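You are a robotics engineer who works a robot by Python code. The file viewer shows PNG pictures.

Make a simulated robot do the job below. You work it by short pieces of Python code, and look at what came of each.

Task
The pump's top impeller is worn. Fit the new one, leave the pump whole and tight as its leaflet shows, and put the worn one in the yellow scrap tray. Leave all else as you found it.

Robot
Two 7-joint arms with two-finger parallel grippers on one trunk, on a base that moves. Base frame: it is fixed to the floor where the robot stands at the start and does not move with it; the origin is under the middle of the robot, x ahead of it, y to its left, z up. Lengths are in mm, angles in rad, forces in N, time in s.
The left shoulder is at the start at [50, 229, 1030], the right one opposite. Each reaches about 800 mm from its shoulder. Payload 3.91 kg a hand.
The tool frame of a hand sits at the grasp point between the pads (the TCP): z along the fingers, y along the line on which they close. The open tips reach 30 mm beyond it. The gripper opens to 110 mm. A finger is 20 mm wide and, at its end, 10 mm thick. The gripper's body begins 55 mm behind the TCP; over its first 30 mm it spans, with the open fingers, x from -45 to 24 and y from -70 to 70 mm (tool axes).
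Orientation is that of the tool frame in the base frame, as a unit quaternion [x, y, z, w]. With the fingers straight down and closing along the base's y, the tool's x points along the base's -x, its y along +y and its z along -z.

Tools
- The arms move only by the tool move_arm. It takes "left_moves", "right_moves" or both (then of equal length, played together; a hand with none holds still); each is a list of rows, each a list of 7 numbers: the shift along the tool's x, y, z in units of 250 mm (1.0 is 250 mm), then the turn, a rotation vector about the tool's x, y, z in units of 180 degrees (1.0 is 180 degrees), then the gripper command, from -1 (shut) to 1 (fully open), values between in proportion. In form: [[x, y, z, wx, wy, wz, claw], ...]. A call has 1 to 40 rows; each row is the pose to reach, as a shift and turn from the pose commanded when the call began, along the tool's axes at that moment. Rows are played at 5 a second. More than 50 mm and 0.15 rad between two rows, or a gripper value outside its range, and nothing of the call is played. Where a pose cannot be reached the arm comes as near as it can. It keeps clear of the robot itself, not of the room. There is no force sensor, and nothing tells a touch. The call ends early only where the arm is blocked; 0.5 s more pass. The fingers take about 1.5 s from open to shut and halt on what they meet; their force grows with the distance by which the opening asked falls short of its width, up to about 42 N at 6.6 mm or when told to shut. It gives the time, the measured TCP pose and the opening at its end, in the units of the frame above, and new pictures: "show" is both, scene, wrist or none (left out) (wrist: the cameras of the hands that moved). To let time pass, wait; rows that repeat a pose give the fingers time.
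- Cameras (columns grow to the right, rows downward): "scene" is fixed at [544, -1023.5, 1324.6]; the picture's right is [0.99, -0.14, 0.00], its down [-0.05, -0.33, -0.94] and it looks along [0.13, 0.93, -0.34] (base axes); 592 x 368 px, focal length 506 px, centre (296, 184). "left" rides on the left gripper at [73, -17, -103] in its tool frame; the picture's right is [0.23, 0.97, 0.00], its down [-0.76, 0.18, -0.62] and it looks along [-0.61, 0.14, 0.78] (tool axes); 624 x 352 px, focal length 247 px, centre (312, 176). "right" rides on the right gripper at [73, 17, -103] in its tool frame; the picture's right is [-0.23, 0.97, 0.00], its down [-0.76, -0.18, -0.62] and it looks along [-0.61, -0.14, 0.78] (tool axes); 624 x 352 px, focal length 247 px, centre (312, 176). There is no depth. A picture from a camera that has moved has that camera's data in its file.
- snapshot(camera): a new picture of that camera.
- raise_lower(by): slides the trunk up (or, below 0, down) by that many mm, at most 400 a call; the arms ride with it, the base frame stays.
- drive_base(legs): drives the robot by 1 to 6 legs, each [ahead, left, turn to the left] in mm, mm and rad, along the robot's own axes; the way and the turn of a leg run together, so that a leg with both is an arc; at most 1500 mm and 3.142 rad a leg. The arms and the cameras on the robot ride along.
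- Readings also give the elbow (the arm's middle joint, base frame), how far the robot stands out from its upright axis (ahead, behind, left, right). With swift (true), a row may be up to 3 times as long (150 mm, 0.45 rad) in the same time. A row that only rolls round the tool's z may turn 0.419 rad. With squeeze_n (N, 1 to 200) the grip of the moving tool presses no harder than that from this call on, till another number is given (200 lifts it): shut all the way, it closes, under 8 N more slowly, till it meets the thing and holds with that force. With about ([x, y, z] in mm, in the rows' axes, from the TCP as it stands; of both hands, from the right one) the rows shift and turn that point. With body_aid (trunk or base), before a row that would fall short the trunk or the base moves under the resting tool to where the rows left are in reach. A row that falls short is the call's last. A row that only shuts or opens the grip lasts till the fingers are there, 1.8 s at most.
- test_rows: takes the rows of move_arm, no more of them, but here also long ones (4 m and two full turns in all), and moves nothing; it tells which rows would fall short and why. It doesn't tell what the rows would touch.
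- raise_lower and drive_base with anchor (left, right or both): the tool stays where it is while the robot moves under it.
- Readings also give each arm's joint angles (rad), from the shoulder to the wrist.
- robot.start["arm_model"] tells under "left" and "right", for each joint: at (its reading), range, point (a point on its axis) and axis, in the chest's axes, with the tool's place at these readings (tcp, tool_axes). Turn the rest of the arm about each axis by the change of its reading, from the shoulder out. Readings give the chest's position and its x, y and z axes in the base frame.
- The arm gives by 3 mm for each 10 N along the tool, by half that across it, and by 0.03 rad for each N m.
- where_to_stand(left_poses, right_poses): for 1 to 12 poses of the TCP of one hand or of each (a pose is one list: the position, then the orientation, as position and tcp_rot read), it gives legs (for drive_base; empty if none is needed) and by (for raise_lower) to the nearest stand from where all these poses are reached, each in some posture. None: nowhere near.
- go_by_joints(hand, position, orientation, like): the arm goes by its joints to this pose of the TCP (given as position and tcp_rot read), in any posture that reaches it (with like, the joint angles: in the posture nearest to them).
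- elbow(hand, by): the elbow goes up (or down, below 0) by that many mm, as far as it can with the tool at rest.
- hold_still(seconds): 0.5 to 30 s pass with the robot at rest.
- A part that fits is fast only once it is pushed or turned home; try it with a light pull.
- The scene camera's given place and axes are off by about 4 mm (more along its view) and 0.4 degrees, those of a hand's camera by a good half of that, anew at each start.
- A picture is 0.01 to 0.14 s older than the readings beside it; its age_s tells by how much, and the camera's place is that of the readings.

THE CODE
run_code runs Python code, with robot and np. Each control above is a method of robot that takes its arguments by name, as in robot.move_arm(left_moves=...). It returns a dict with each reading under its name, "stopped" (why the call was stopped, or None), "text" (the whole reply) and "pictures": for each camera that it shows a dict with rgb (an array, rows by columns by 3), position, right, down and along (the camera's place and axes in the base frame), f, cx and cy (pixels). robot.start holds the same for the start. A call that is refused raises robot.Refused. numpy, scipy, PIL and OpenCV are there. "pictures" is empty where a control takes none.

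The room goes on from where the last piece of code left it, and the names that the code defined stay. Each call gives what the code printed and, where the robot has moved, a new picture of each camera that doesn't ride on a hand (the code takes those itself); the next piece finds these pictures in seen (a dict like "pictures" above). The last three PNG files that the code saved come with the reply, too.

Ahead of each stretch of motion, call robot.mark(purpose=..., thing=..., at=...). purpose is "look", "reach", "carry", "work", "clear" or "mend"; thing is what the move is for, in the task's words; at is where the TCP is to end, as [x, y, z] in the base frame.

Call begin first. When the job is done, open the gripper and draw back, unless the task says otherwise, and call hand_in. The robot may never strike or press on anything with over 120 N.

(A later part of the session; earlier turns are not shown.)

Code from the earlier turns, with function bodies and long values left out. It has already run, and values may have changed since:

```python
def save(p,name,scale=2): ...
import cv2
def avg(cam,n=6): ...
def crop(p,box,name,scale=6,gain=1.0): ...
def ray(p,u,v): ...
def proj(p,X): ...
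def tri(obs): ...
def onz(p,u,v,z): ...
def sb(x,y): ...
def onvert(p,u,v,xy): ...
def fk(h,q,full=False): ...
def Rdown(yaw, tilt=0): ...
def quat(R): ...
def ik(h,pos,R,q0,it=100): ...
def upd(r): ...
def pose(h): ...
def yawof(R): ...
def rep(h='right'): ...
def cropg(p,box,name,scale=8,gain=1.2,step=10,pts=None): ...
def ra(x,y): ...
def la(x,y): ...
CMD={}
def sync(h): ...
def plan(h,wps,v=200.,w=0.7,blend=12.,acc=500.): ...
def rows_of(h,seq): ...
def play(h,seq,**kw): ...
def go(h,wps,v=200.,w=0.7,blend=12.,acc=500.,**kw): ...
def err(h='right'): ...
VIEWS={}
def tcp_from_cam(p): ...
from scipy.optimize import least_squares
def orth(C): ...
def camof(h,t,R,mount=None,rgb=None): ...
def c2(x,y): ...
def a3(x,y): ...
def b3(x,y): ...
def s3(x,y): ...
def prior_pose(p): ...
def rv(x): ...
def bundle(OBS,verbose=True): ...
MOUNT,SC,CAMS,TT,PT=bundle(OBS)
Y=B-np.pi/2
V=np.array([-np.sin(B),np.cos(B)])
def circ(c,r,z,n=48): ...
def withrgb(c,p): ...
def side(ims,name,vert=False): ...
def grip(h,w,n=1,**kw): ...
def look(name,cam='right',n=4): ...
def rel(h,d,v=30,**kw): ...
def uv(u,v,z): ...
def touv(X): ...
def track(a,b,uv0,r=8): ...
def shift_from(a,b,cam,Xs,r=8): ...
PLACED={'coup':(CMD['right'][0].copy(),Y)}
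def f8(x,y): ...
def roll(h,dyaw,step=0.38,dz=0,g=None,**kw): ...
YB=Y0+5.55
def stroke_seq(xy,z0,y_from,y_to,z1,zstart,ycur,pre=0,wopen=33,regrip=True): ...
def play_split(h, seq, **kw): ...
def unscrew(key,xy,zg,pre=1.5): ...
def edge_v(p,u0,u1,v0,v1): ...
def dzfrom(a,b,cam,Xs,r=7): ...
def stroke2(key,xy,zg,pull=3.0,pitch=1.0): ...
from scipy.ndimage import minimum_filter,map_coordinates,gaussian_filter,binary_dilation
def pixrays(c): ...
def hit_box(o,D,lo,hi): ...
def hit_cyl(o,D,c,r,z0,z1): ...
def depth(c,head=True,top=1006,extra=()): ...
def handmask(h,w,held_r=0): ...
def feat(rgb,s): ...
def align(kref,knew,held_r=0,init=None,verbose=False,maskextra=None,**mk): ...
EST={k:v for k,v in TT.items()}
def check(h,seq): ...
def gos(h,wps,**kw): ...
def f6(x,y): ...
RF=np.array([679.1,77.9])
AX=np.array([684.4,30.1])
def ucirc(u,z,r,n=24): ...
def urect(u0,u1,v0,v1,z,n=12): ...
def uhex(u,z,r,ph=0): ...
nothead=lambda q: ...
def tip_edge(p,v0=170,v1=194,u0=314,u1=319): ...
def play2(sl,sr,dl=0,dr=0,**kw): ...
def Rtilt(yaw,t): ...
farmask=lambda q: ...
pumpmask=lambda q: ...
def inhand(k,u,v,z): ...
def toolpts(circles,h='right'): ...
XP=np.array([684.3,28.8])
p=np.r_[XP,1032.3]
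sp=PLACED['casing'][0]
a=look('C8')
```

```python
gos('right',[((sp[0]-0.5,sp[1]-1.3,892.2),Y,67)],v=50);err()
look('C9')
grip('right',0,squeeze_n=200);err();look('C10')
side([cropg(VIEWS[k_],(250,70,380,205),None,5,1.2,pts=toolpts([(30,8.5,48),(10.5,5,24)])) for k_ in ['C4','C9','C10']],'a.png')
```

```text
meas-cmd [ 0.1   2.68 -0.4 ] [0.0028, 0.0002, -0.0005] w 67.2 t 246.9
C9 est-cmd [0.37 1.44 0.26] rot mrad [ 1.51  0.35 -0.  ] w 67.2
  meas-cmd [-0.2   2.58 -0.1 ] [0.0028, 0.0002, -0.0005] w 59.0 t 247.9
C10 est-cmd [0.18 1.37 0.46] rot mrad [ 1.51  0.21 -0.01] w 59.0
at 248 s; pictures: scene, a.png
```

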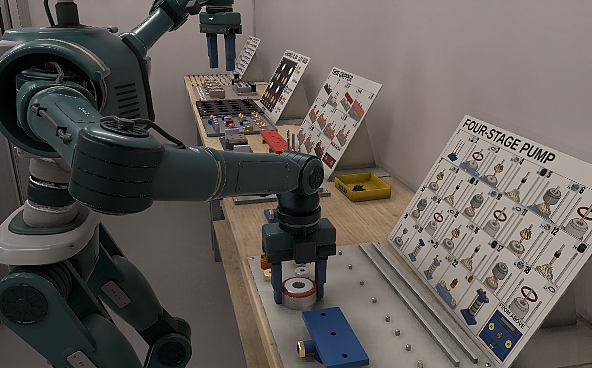

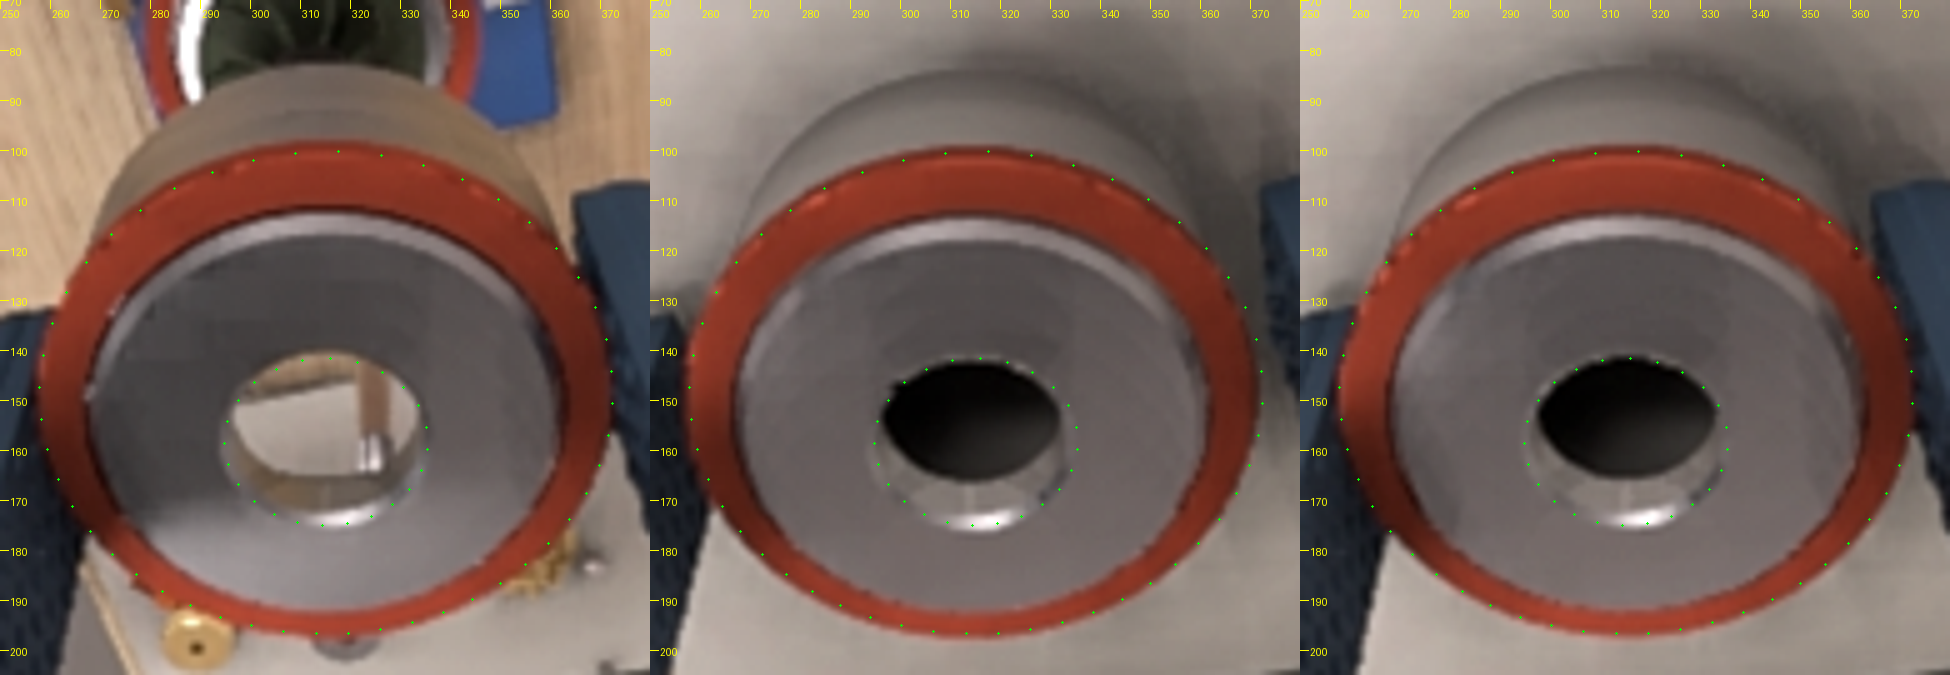

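```python
robot.mark(purpose='carry',thing="top stage casing",at=[*AX,1016])
XP=np.array([684.2,28.8]);p=CMD['right'][0]
gos('right',[((*p[:2],965),Y),(uv(-25,-190,1105),Y),(uv(0,-70,1124),Y),((*XP,1124),Y),((*XP,1105),Y)],v=170,acc=350,blend=9);err()
a=look('C11')
def align_c(kref,knew,r=32,**kw):
    return align(kref,knew,held_r=r,head=False,top=979,maskextra=pumpmask,**kw)
align_c('I3','C11');align_c('I3','C4')
side([cropg(VIEWS[k_],(250,20,380,205),None,5,1.2) for k_ in ['C4','C11']],'a.png')
```

```text
meas-cmd [0.8 0.6 1.1] [0.0028, 0.0002, -0.0005] w 59.0 t 251.7
C11 est-cmd [ 0.88 -0.08  1.26] rot mrad [1.53 0.71 0.19] w 59.0
C11 vs I3 shift [ 0.06 -0.03  0.47] | pos [ 685.77   30.16 1107.28] -cmd [1.57 1.36 2.28] rot-cmd [-1.37  4.1  -0.54] rms 0.066
C4 vs I3 shift [ 0.99 -1.9   0.98] | pos [ 686.69   28.28 1107.78] -cmd [ 1.79 -0.22  0.78] rot-cmd [ 3.66  2.7  -0.84] rms 0.080
at 252 s; pictures: scene, a.png
```

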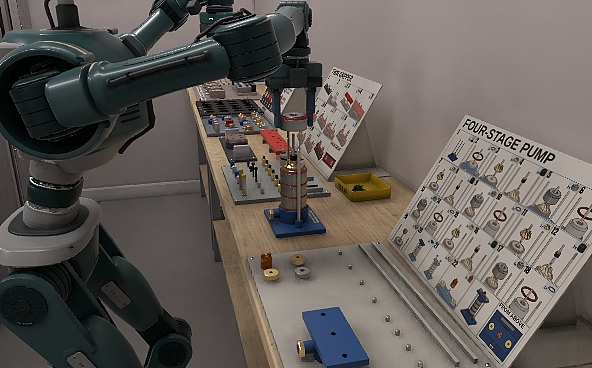

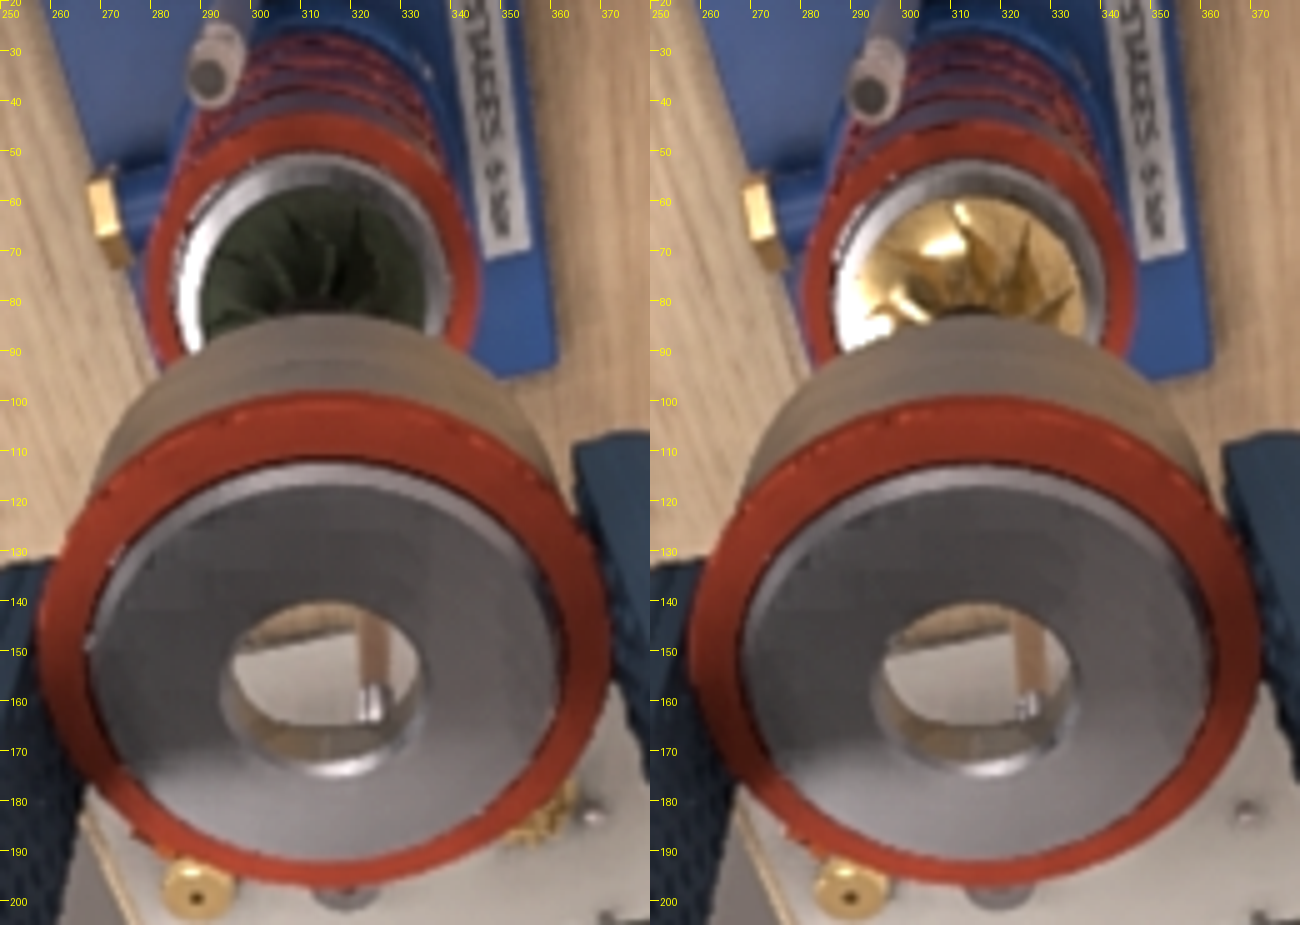

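```python
XP=np.array([683.9,28.7])
gos('right',[((*XP,1025),Y)],v=45);err()
a=look('C12')
EST['C2']=VIEWS['C2']['est']
def lowmask(q): return (q[...,1]>-175)&((q[...,2]<975)|(np.hypot(q[...,0],q[...,1])>40))
def heldcyl(k,circles,pad=4):
    m=np.zeros((352,624),np.uint8);cv2.fillConvexPoly(m,cv2.convexHull(np.int32(toolpts(circles,VIEWS[k]['cam']))),1);return binary_dilation(m>0,iterations=pad)
cm=heldcyl('C2',[(30,37,48),(30,5,48)])
align('C2','C3',head=False,top=979,maskextra=lambda q:lowmask(q)&~cm);align('C2','C12',head=False,top=979,maskextra=lambda q:lowmask(q)&~cm)
side([cropg(VIEWS[k_],(250,50,380,220),None,5,1.3) for k_ in ['C3','C12']],'a.png')
```

```text
meas-cmd [-0.3  2.5  1.9] [0.0028, 0.0002, -0.0005] w 59.0 t 254.1
C12 est-cmd [-0.35  1.57  1.12] rot mrad [1.64 0.57 0.08] w 59.0
C3 vs C2 shift [ 0.28 -0.12  9.42] | pos [ 684.94   29.13 1025.9 ] -cmd [0.04 0.63 0.9 ] rot-cmd [ 3.13 -0.39 -0.32] rms 0.064
C12 vs C2 shift [-1.22  1.21 10.41] | pos [ 683.44   30.46 1026.89] -cmd [-0.46  1.76  1.89] rot-cmd [-1.03  1.32 -1.05] rms 0.064
at 254 s; pictures: scene, a.png
```

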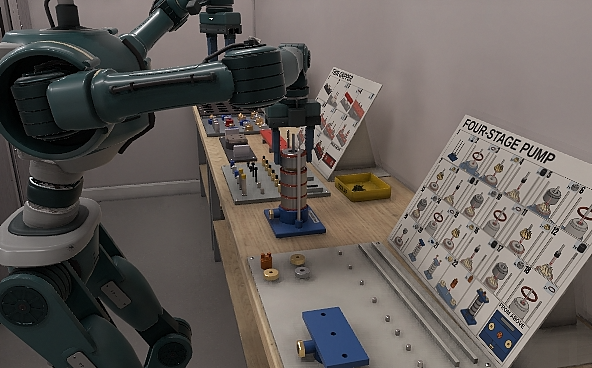

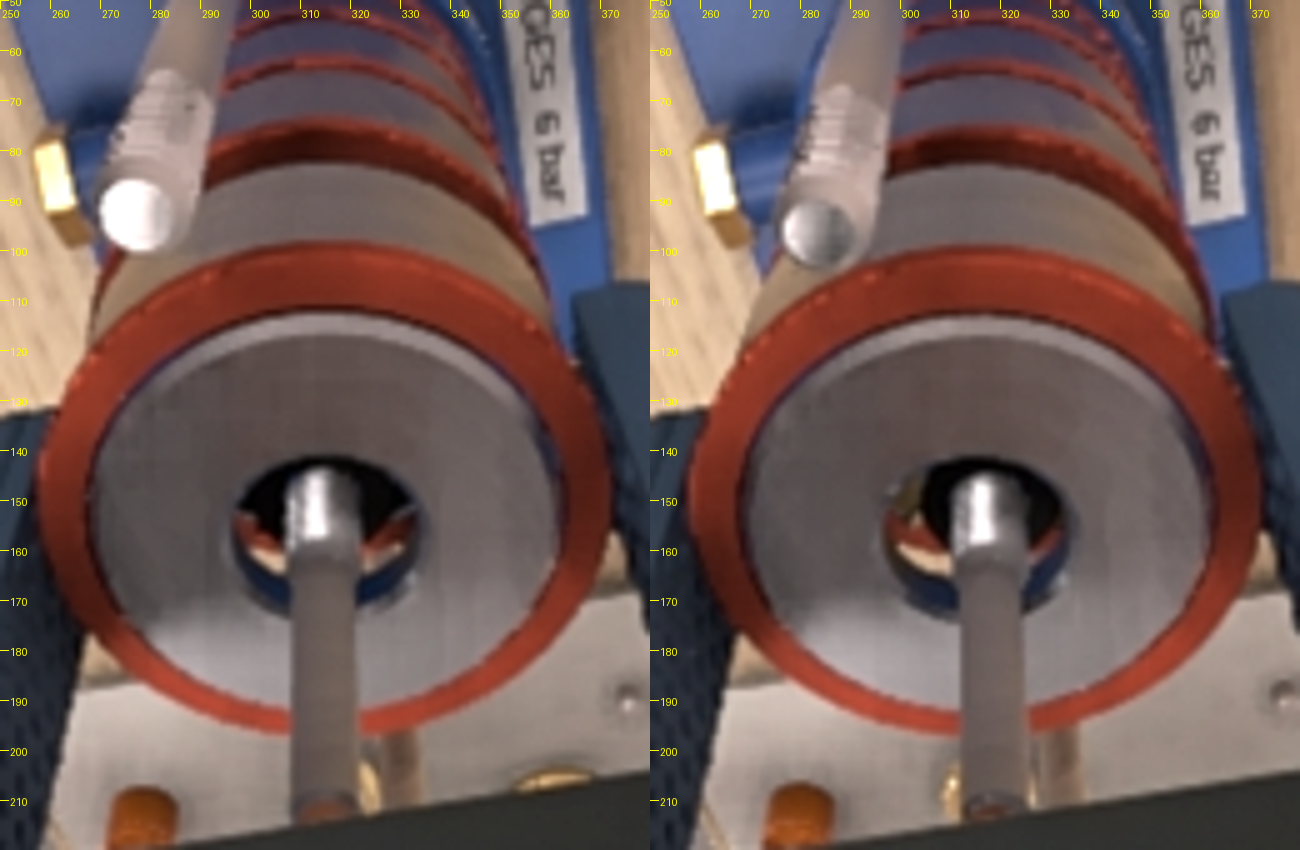

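```python
robot.mark(purpose='work',thing="top stage casing",at=[*AX,1016.5])
XP=np.array([685.2,27.8])
gos('right',[((*XP,1023),Y),((*XP,1011.5),Y)],v=12,blend=0.7);err()
a=look('C13');Sx=look('SC13','scene')
align('C2','C13',head=False,top=979,maskextra=lambda q:lowmask(q)&~cm)
side([cropg(VIEWS[k_],(250,50,380,220),None,5,1.3) for k_ in ['C2','C13']]+[cropg(Sx,(272,145,314,185),None,14,1.4)],'a.png')
```

```text
meas-cmd [0.2 2.3 5.5] [0.0028, 0.0002, -0.0005] w 59.0 t 255.5
C13 est-cmd [0.23 1.2  3.76] rot mrad [ 1.89 -0.6  -0.11] w 59.0
C13 vs C2 shift [ 0.7  -0.32  0.22] | pos [ 685.37   28.93 1016.69] -cmd [0.17 1.13 5.19] rot-cmd [ 0.61 -0.97 -0.31] rms 0.044
at 256 s; pictures: scene, a.png
```

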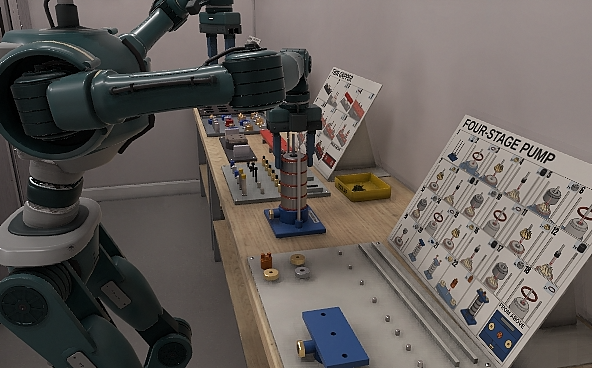

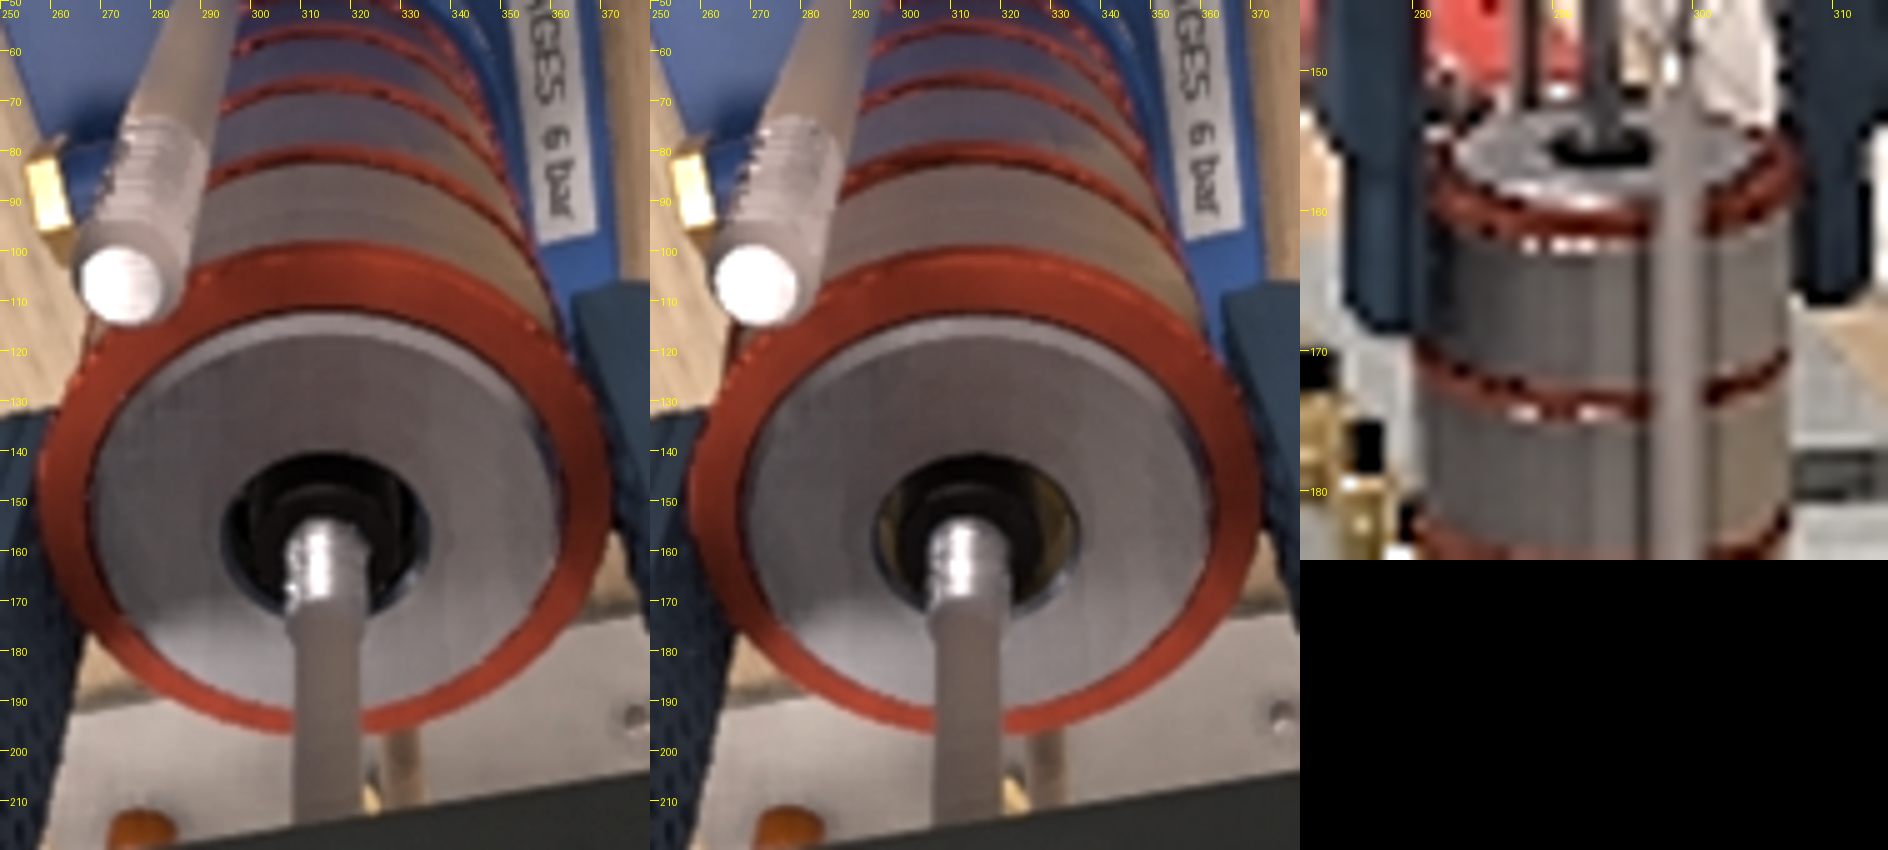

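```python
gos('right',[((684.4,27.9,1015.3),Y)],v=12);err()
look('C14');align('C2','C14',head=False,top=979,maskextra=lambda q:lowmask(q)&~cm)
robot.mark(purpose='clear',thing="top stage casing",at=[*AX,1100])
grip('right',68);look('C15')
side([cropg(VIEWS[k_],(250,50,380,220),None,5,1.3) for k_ in ['C1','C14','C15']],'a.png')
```

```text
meas-cmd [0.5 1.8 2. ] [0.0045, -0.004, -0.0005] w 59.0 t 256.1
C14 est-cmd [0.28 0.85 1.36] rot mrad [ 3.26 -1.62 -0.64] w 59.0
C14 vs C2 shift [ 0.45 -0.42  0.53] | pos [ 685.11   28.82 1017.01] -cmd [0.71 0.92 1.71] rot-cmd [ 0.78 -1.88 -0.39] rms 0.043
C15 est-cmd [0.26 0.73 0.  ] rot mrad [ 3.15 -1.37 -0.78] w 67.5
at 257 s; pictures: scene, a.png
```

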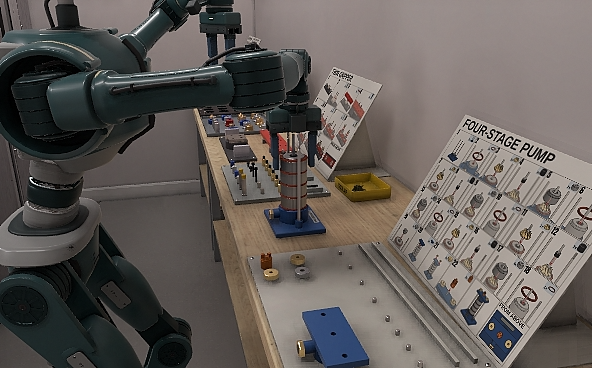

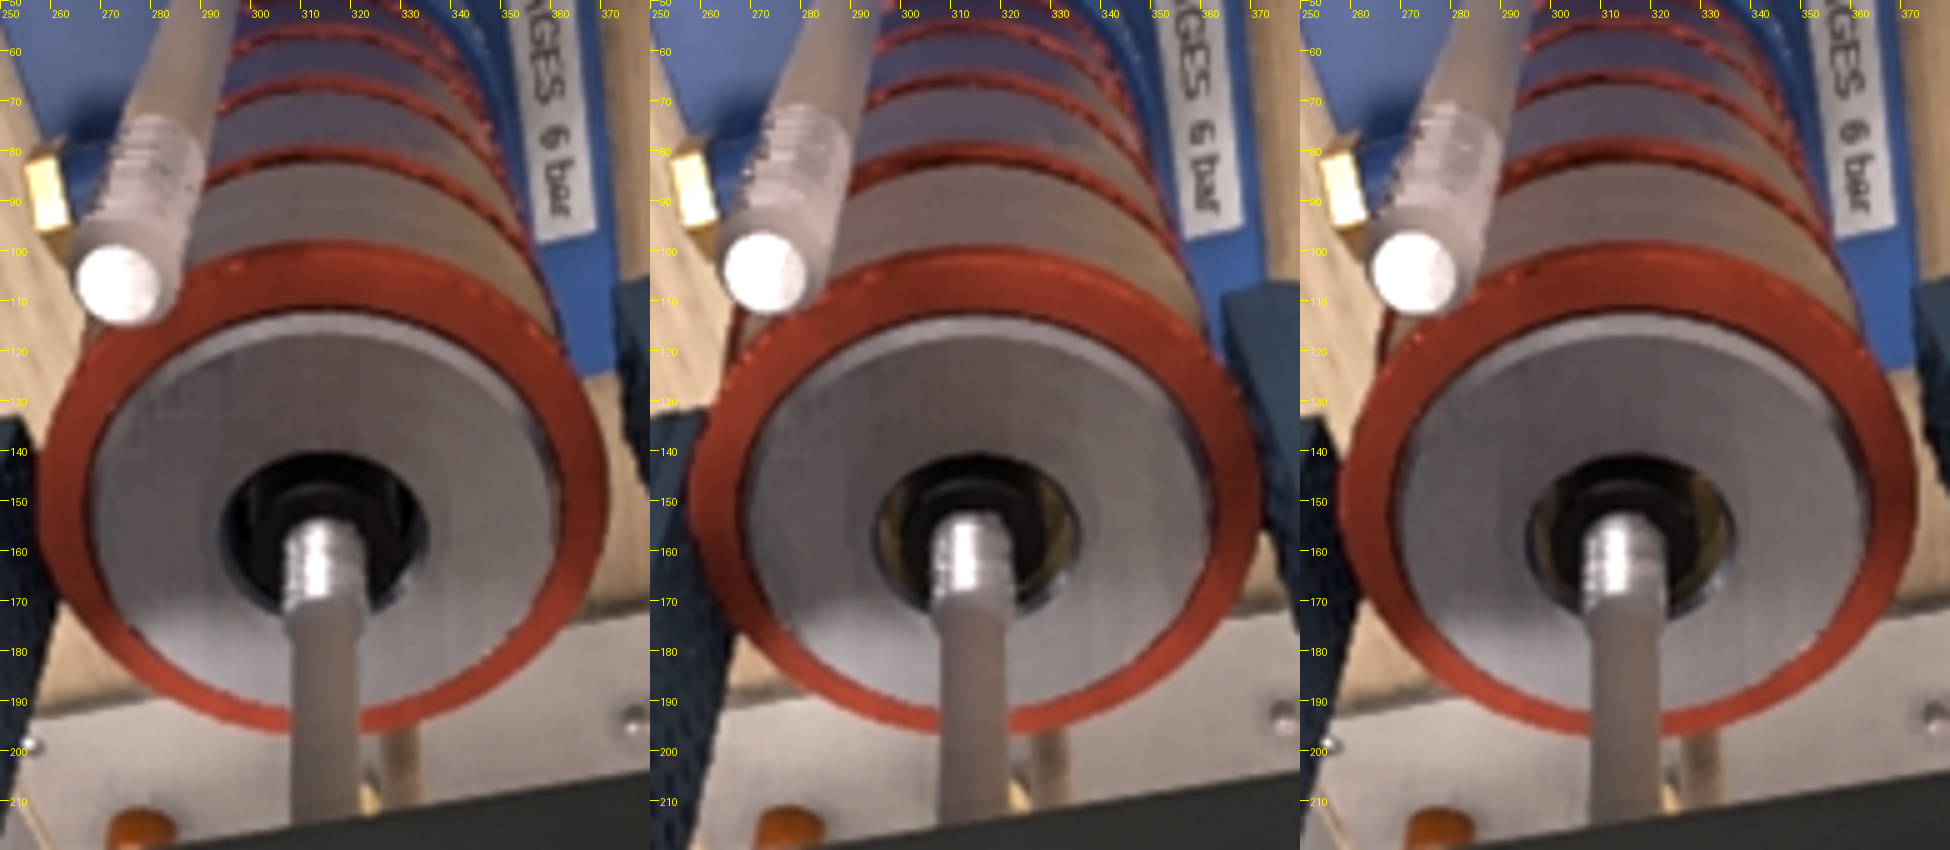

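```python
def edge_points(p,c,center,r,z,angs,span=1.6,mode='red'):
    """subpixel edge along the radial direction near a circle; returns pixels"""
    g=p['rgb'].astype(float)
    f={'red':(g[...,0]-g[...,1])/(g.sum(-1)+30),'gray':np.log(g.mean(-1)+10)}[mode]
    out=[]
    for a in angs:
        s=np.linspace(-span,span,41);X=np.c_[center[0]+(r+s)*np.cos(a),center[1]+(r+s)*np.sin(a),np.full(41,z)]
        u=proj(c,X);v=map_coordinates(f,[u[:,1]-.5,u[:,0]-.5],order=3);d=np.abs(np.gradient(v));w=np.clip(d-0.5*d.max(),0,None)
        out.append((u*w[:,None]).sum(0)/w.sum())
    return np.array(out)
def fit_circle(c,px,r=None,z=None):
    def res(x):
        zz=x[2] if z is None else z;rr=x[2] if r is None else r
        P=np.array([onz(c,u,v,zz) for u,v in px]);return np.hypot(P[:,0]-x[0],P[:,1]-x[1])-rr
    s=least_squares(res,[*AX,1007 if z is None else 30],loss='cauchy',f_scale=0.15);return s.x,np.std(s.fun)
EST['C1']=EST['C2'];align('C2','C1',head=False,top=979,maskextra=lambda q:lowmask(q)&~cm);align('C1','C15',head=False,top=979,maskextra=lambda q:lowmask(q)&~cm)
angs=np.radians(np.r_[np.arange(-60,100,8),np.arange(150,250,8)])
for k in ['C1','C15']:
    c=CAMS[k];px=edge_points(VIEWS[k],c,AX+[0.3,-0.8],24.7,1007.5,angs,2.0)
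    print(k,'gasket inner',fit_circle(c,px,z=1007.5))
    px=edge_points(VIEWS[k],c,AX+[0.3,-0.8],30,1007,np.radians(np.r_[np.arange(-70,-10,6),np.arange(40,100,6),np.arange(215,255,6)]),2.0)
    print(k,'gasket outer',fit_circle(c,px,z=1007))
Sx=look('SC15','scene',8)
side([cropg(VIEWS['SC1'],(275,148,312,182),None,20,1.4),cropg(Sx,(275,148,312,182),None,20,1.4)],'a.png')
```

```text
C1 vs C2 shift [ 0.19 -0.03  0.17] | pos [ 684.85   29.22 1016.64] -cmd [-0.05  0.72  0.64] rot-cmd [ 3.86  0.12 -0.32] rms 0.032
C15 vs C1 shift [-0.05 -0.96 -0.83] | pos [ 684.81   28.26 1015.81] -cmd [0.41 0.36 0.51] rot-cmd [ 1.65 -2.12 -0.99] rms 0.042
C1 gasket inner (array([684.53,  28.01,  25.29]), np.float64(0.16691327365405786))
C1 gasket outer (array([684.48,  29.09,  30.68]), np.float64(0.1261957142938223))
C15 gasket inner (array([685.21,  27.41,  25.13]), np.float64(0.17829569310017207))
C15 gasket outer (array([685.1 ,  28.41,  30.58]), np.float64(0.6072290496476452))
at 257 s; pictures: a.png
```

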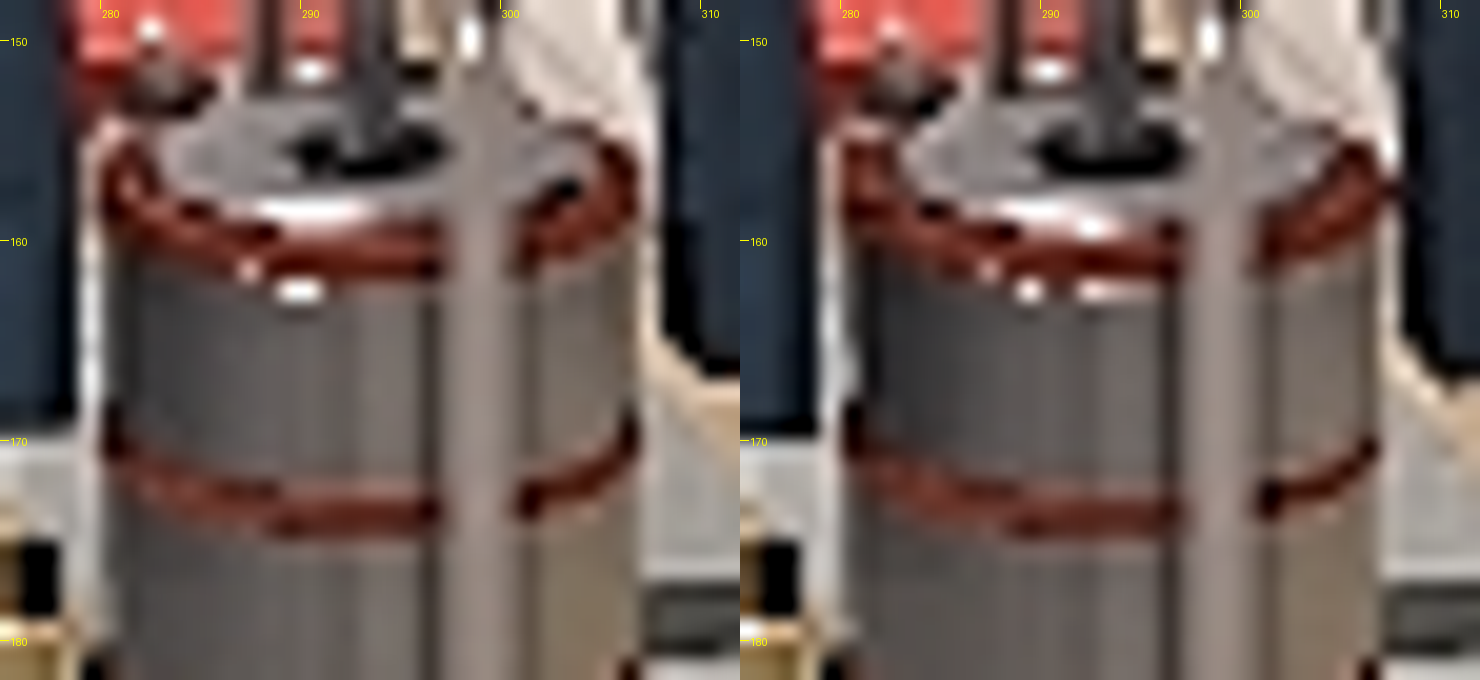

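```python
robot.mark(purpose='mend',thing="top stage casing",at=[*AX,1016])
p=np.array([684.1,27.9,1015.3])
play('right',[(p,Rdown(Y),0),(p,Rdown(Y),0),(p+[0,0.4,0.2],Rdown(Y),0),(p+[0,0.8,0.3],Rdown(Y),0)]);err()
look('C16');align('C1','C16',head=False,top=979,maskextra=lambda q:lowmask(q)&~cm)
for k in ['C1','C16']:
    c=CAMS[k];px=edge_points(VIEWS[k],c,AX+[0.3,-0.8],24.7,1007.5,angs,2.0)
    print(k,'gasket inner',fit_circle(c,px,z=1007.5))
side([cropg(VIEWS[k_],(250,50,380,220),None,5,1.3) for k_ in ['C2','C16']],'a.png')
```

```text
meas-cmd [-0.2  0.5  0.4] [0.0016, -0.0042, -0.0005] w 58.8 t 258.1
C16 est-cmd [0.14 0.39 0.3 ] rot mrad [ 1.41 -2.06 -0.91] w 58.8
C16 vs C1 shift [-0.08 -0.48 -0.65] | pos [ 684.78   28.74 1015.99] -cmd [0.68 0.04 0.39] rot-cmd [ 0.21 -2.46 -1.45] rms 0.041
C1 gasket inner (array([684.53,  28.01,  25.29]), np.float64(0.16691327365405786))
C16 gasket inner (array([684.77,  27.6 ,  25.15]), np.float64(0.1308027004484394))
at 258 s; pictures: scene, a.png
```

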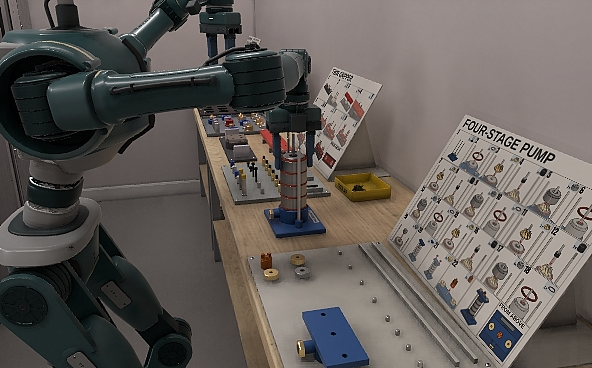

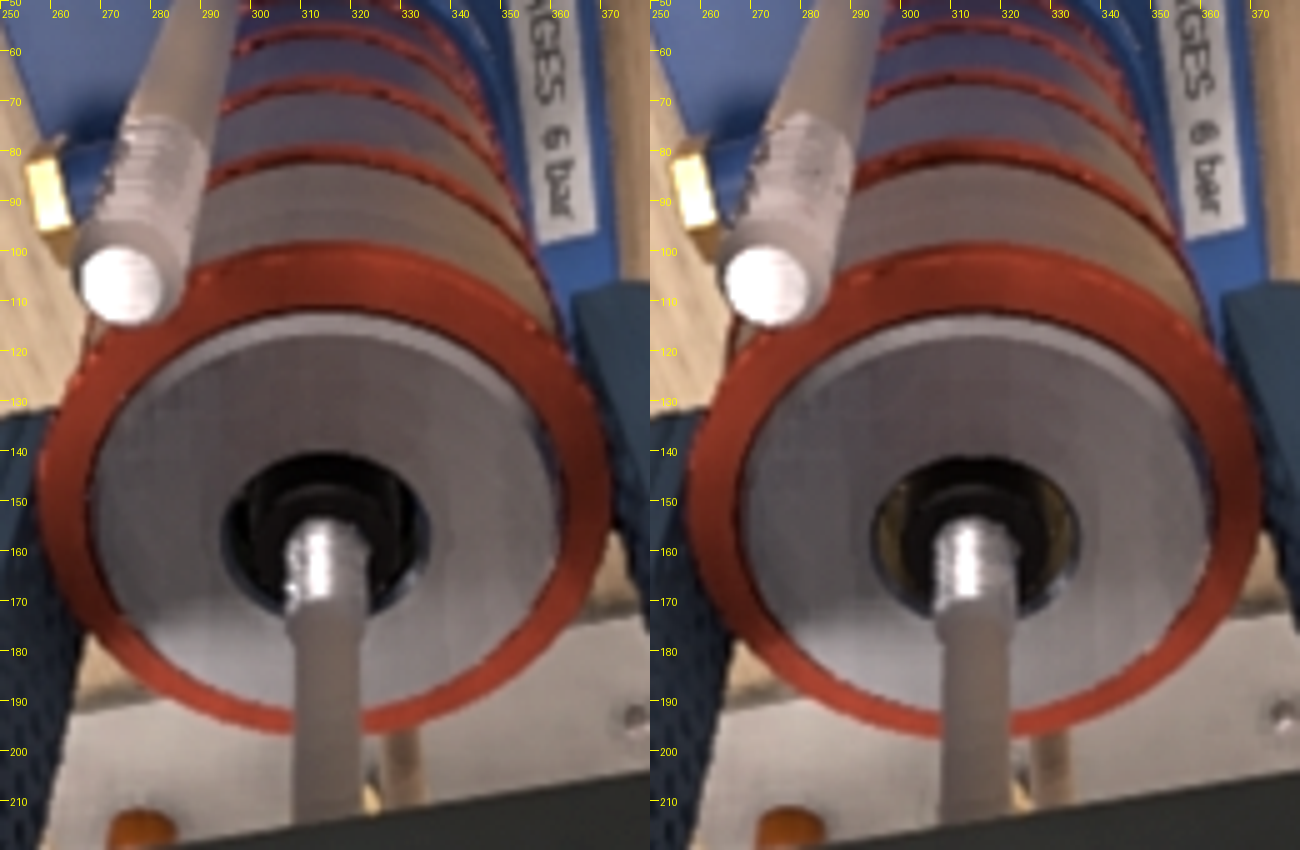

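```python
robot.mark(purpose='clear',thing="top stage casing",at=[*AX,1100])
grip('right',68);look('C17')
sp=PLACED['seal'][0]
robot.mark(purpose='reach',thing="shaft nut",at=sp.tolist())
p=CMD['right'][0]
gos('right',[((*p[:2],1112),Y,66),(uv(-15,-130,1118),Y,50),((*sp[:2],1000),Y,38),((*sp[:2],905),Y,37)],v=190,blend=9);err()
a=look('K13')
side([cropg(VIEWS['K11'],(280,100,350,175),None,8,1.3,pts=toolpts([(13.5,18.5,32),(4.2,18.5,16)])),cropg(a,(280,100,350,175),None,8,1.3,pts=toolpts([(13.5,18.5+18.8,32),(4.2,18.5+18.8,16)]))],'a.png')
```

```text
C17 est-cmd [0.14 0.59 0.35] rot mrad [ 0.59 -1.59 -1.72] w 67.7
  meas-cmd [ 1.23  2.22 -1.2 ] [0.0028, 0.0002, -0.0005] w 37.0 t 262.2
K13 est-cmd [ 0.84  1.07 -0.41] rot mrad [ 1.9  -0.28  0.29] w 37.0
at 262 s; pictures: scene, a.png
```

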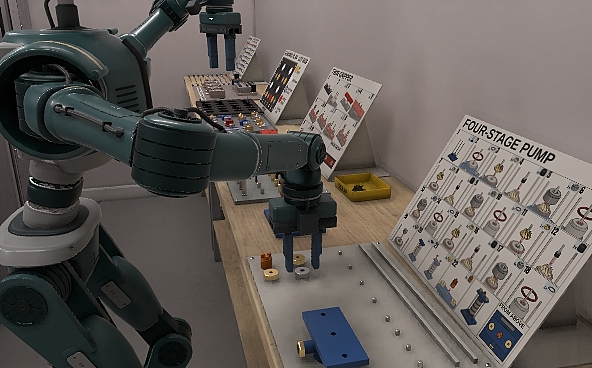

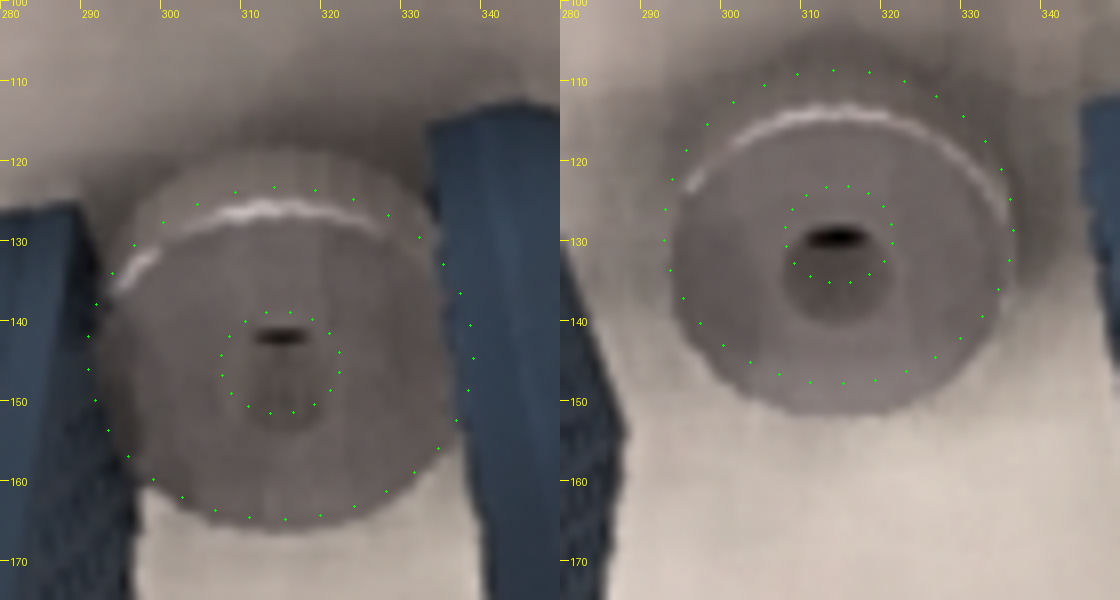

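```python
gos('right',[((*(sp[:2]-2.1*V),898),Y,36),((*(sp[:2]-2.1*V),888.6),Y,36)],v=30,blend=1.5);err()
look('K14')
grip('right',0);err();a=look('K15')
side([cropg(VIEWS[k_],(280,100,350,175),None,8,1.3,pts=toolpts([(13.5,20.3,32),(4.2,20.3,16)])) for k_ in ['K2','K14','K15']],'a.png')
```

```text
meas-cmd [ 0.    1.51 -0.6 ] [0.0028, 0.0002, -0.0005] w 36.0 t 263.3
K14 est-cmd [ 0.04  0.94 -0.54] rot mrad [ 1.92 -0.31 -0.02] w 36.0
  meas-cmd [ 0.    1.51 -0.6 ] [0.0028, 0.0002, -0.0005] w 23.8 t 264.3
K15 est-cmd [ 0.05  0.94 -0.55] rot mrad [ 1.94 -0.39 -0.02] w 23.8
at 264 s; pictures: scene, a.png
```

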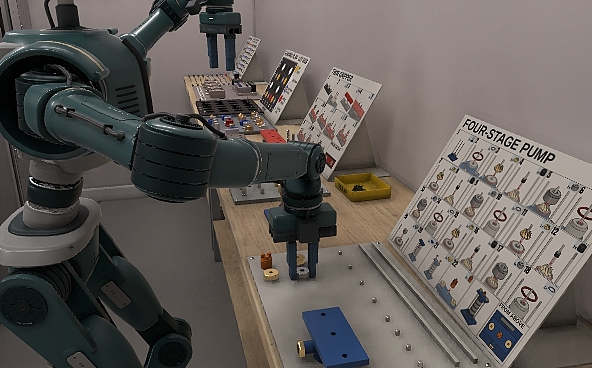

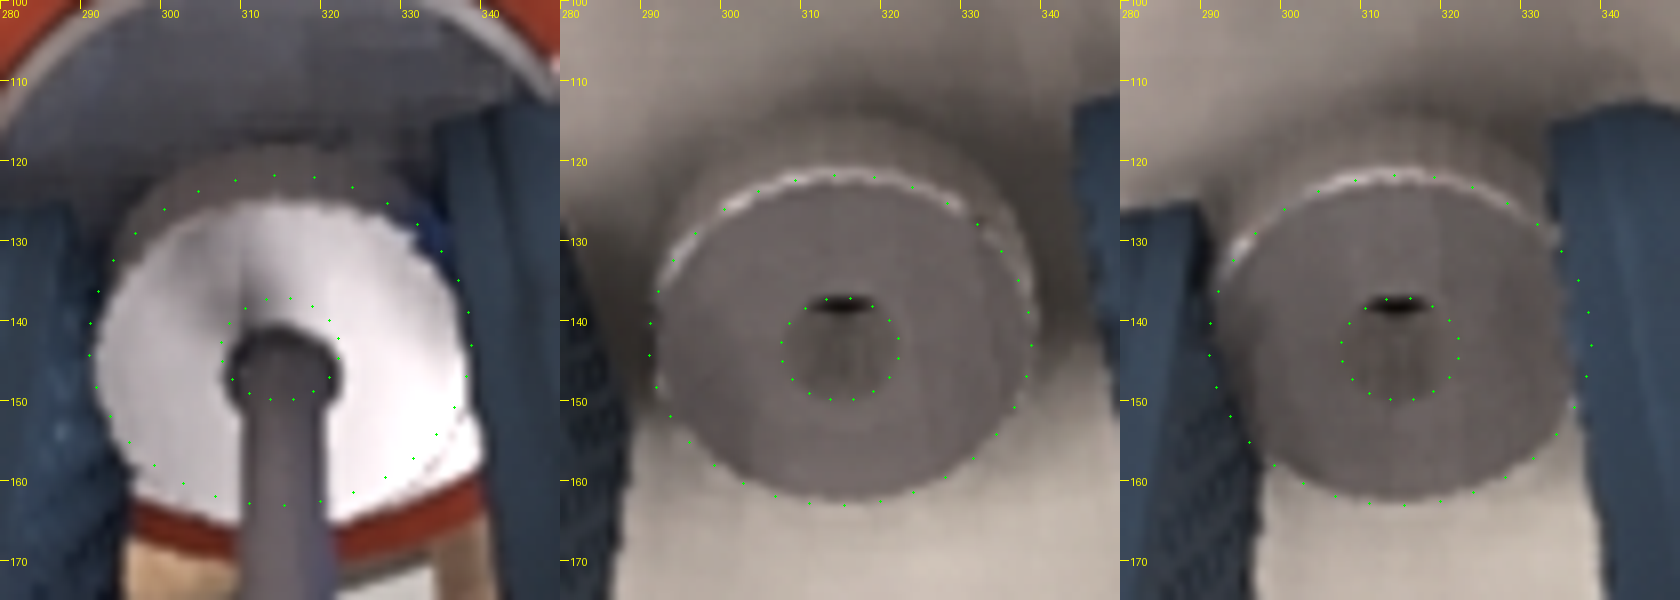

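```python
robot.mark(purpose='carry',thing="shaft nut",at=[*AX,1047])
XS=np.array([684.3,29.7]);p=CMD['right'][0]
gos('right',[((*p[:2],990),Y+0.2),(uv(-20,-190,1105),Y+0.9),(uv(0,-60,1120),YB-0.4),((*XS,1118),YB),((*XS,1100),YB)],v=150,w=0.72,acc=400,blend=9);err()
a=look('K16')
EST['K9']=VIEWS['K9']['est']
pts=lambda k:np.r_[proj(CAMS[k],np.r_[circ(AX,30,1007.5),circ(AX,10,1010,24),circ(AX,3,1057,12),circ(RF,2,1055,12)]),toolpts([(13.5,20.3,32)])]
align('K9','K16',held_r=15,head=False,top=1008)
side([cropg(VIEWS[k_],(265,45,385,175),None,7,1.2,pts=pts(k_)) for k_ in ['K9','K16']],'a.png')
```

```text
meas-cmd [-0.2  0.5  1.7] [0.0071, -0.0012, 0.0007] w 23.8 t 269.0
K16 est-cmd [-0.35  0.08  1.43] rot mrad [ 4.72 -0.32  1.17] w 23.8
K16 vs K9 shift [ 0.1   2.18 -4.9 ] | pos [ 684.05   30.98 1100.48] -cmd [-0.25  1.28  0.48] rot-cmd [ 1.57 -1.91  0.15] rms 0.095
at 269 s; pictures: scene, a.png
```

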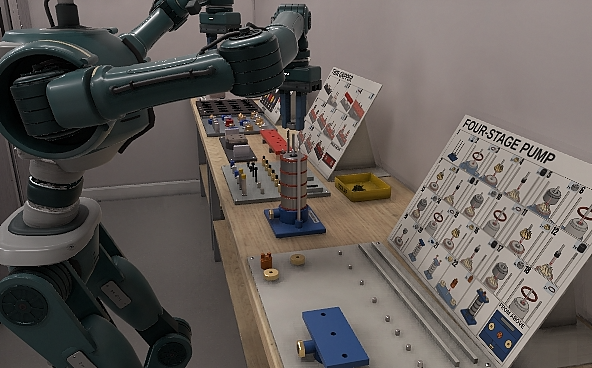

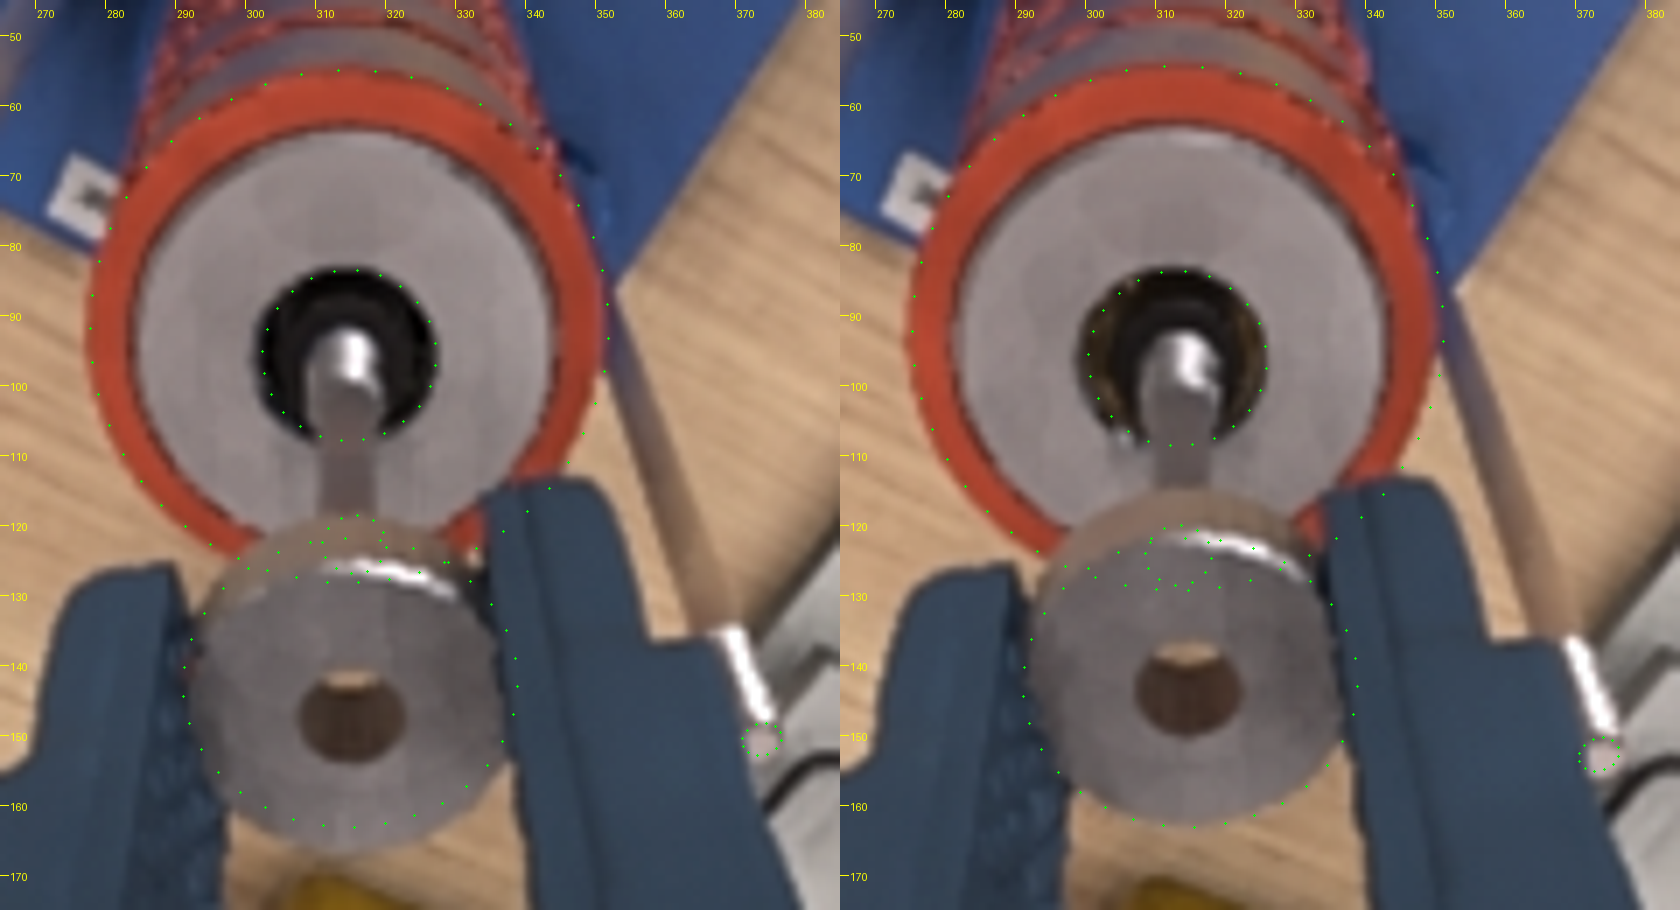

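```python
XS=np.array([684.8,28.8])
gos('right',[((*XS,1097),YB),((*XS,1062),YB)],v=30,blend=1);err()
a=look('K17');align('K16','K17',held_r=15,head=False,top=1008)
side([cropg(VIEWS[k_],(275,65,365,185),None,8,1.2,pts=pts(k_)) for k_ in ['K17']],'a.png')
```

```text
meas-cmd [1.  0.2 1.3] [0.0045, -0.0002, -0.0012] w 23.8 t 270.7
K17 est-cmd [0.63 0.07 0.93] rot mrad [ 3.95 -0.45 -0.94] w 23.8
K17 vs K16 shift [  1.54  -1.12 -38.84] | pos [ 685.59   29.86 1061.63] -cmd [ 0.79  1.06 -0.37] rot-cmd [ 1.5  -0.67 -3.27] rms 0.071
at 271 s; pictures: scene, a.png
```

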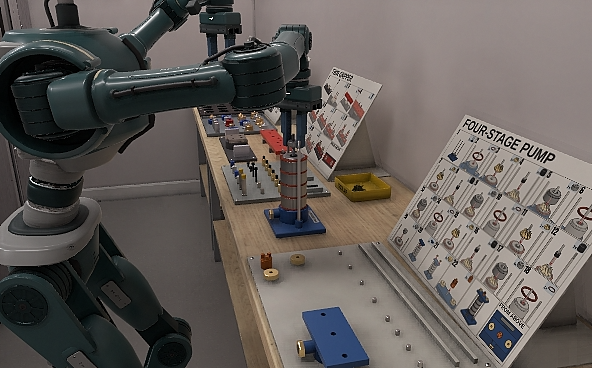

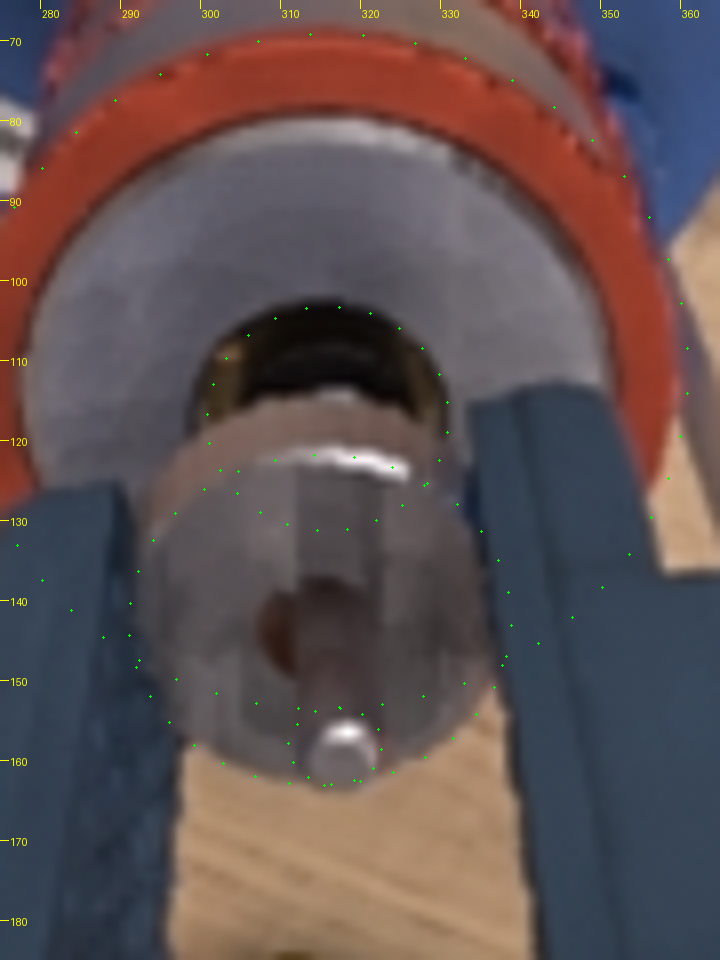

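```python
XS=np.array([683.8,29.35])
gos('right',[((*XS,1060),YB),((*XS,1045),YB)],v=15,blend=0.7);err()
a=look('K18');align('K17','K18',held_r=15,head=False,top=1008)
print([(k,round(tip_edge(VIEWS[k]),2)) for k in ['K4','K5','K6','K7','K8','K18']])
side([cropg(VIEWS[k_],(285,105,345,195),None,8,1.2,step=5) for k_ in ['K7','K18']],'a.png')
```

```text
meas-cmd [1.5  1.55 4.4 ] [0.0079, -0.003, -0.0012] w 23.8 t 272.1
K18 est-cmd [0.78 0.76 3.04] rot mrad [ 4.9  -2.31 -0.78] w 23.8
K18 vs K17 shift [ -0.45   1.19 -13.15] | pos [ 685.14   31.05 1048.48] -cmd [1.34 1.7  3.48] rot-cmd [ 1.93 -3.15 -3.52] rms 0.058
[('K4', np.float64(188.81)), ('K5', np.float64(185.69)), ('K6', np.float64(185.77)), ('K7', np.float64(184.7)), ('K8', np.float64(179.79)), ('K18', np.float64(179.84))]
at 272 s; pictures: scene, a.png
```

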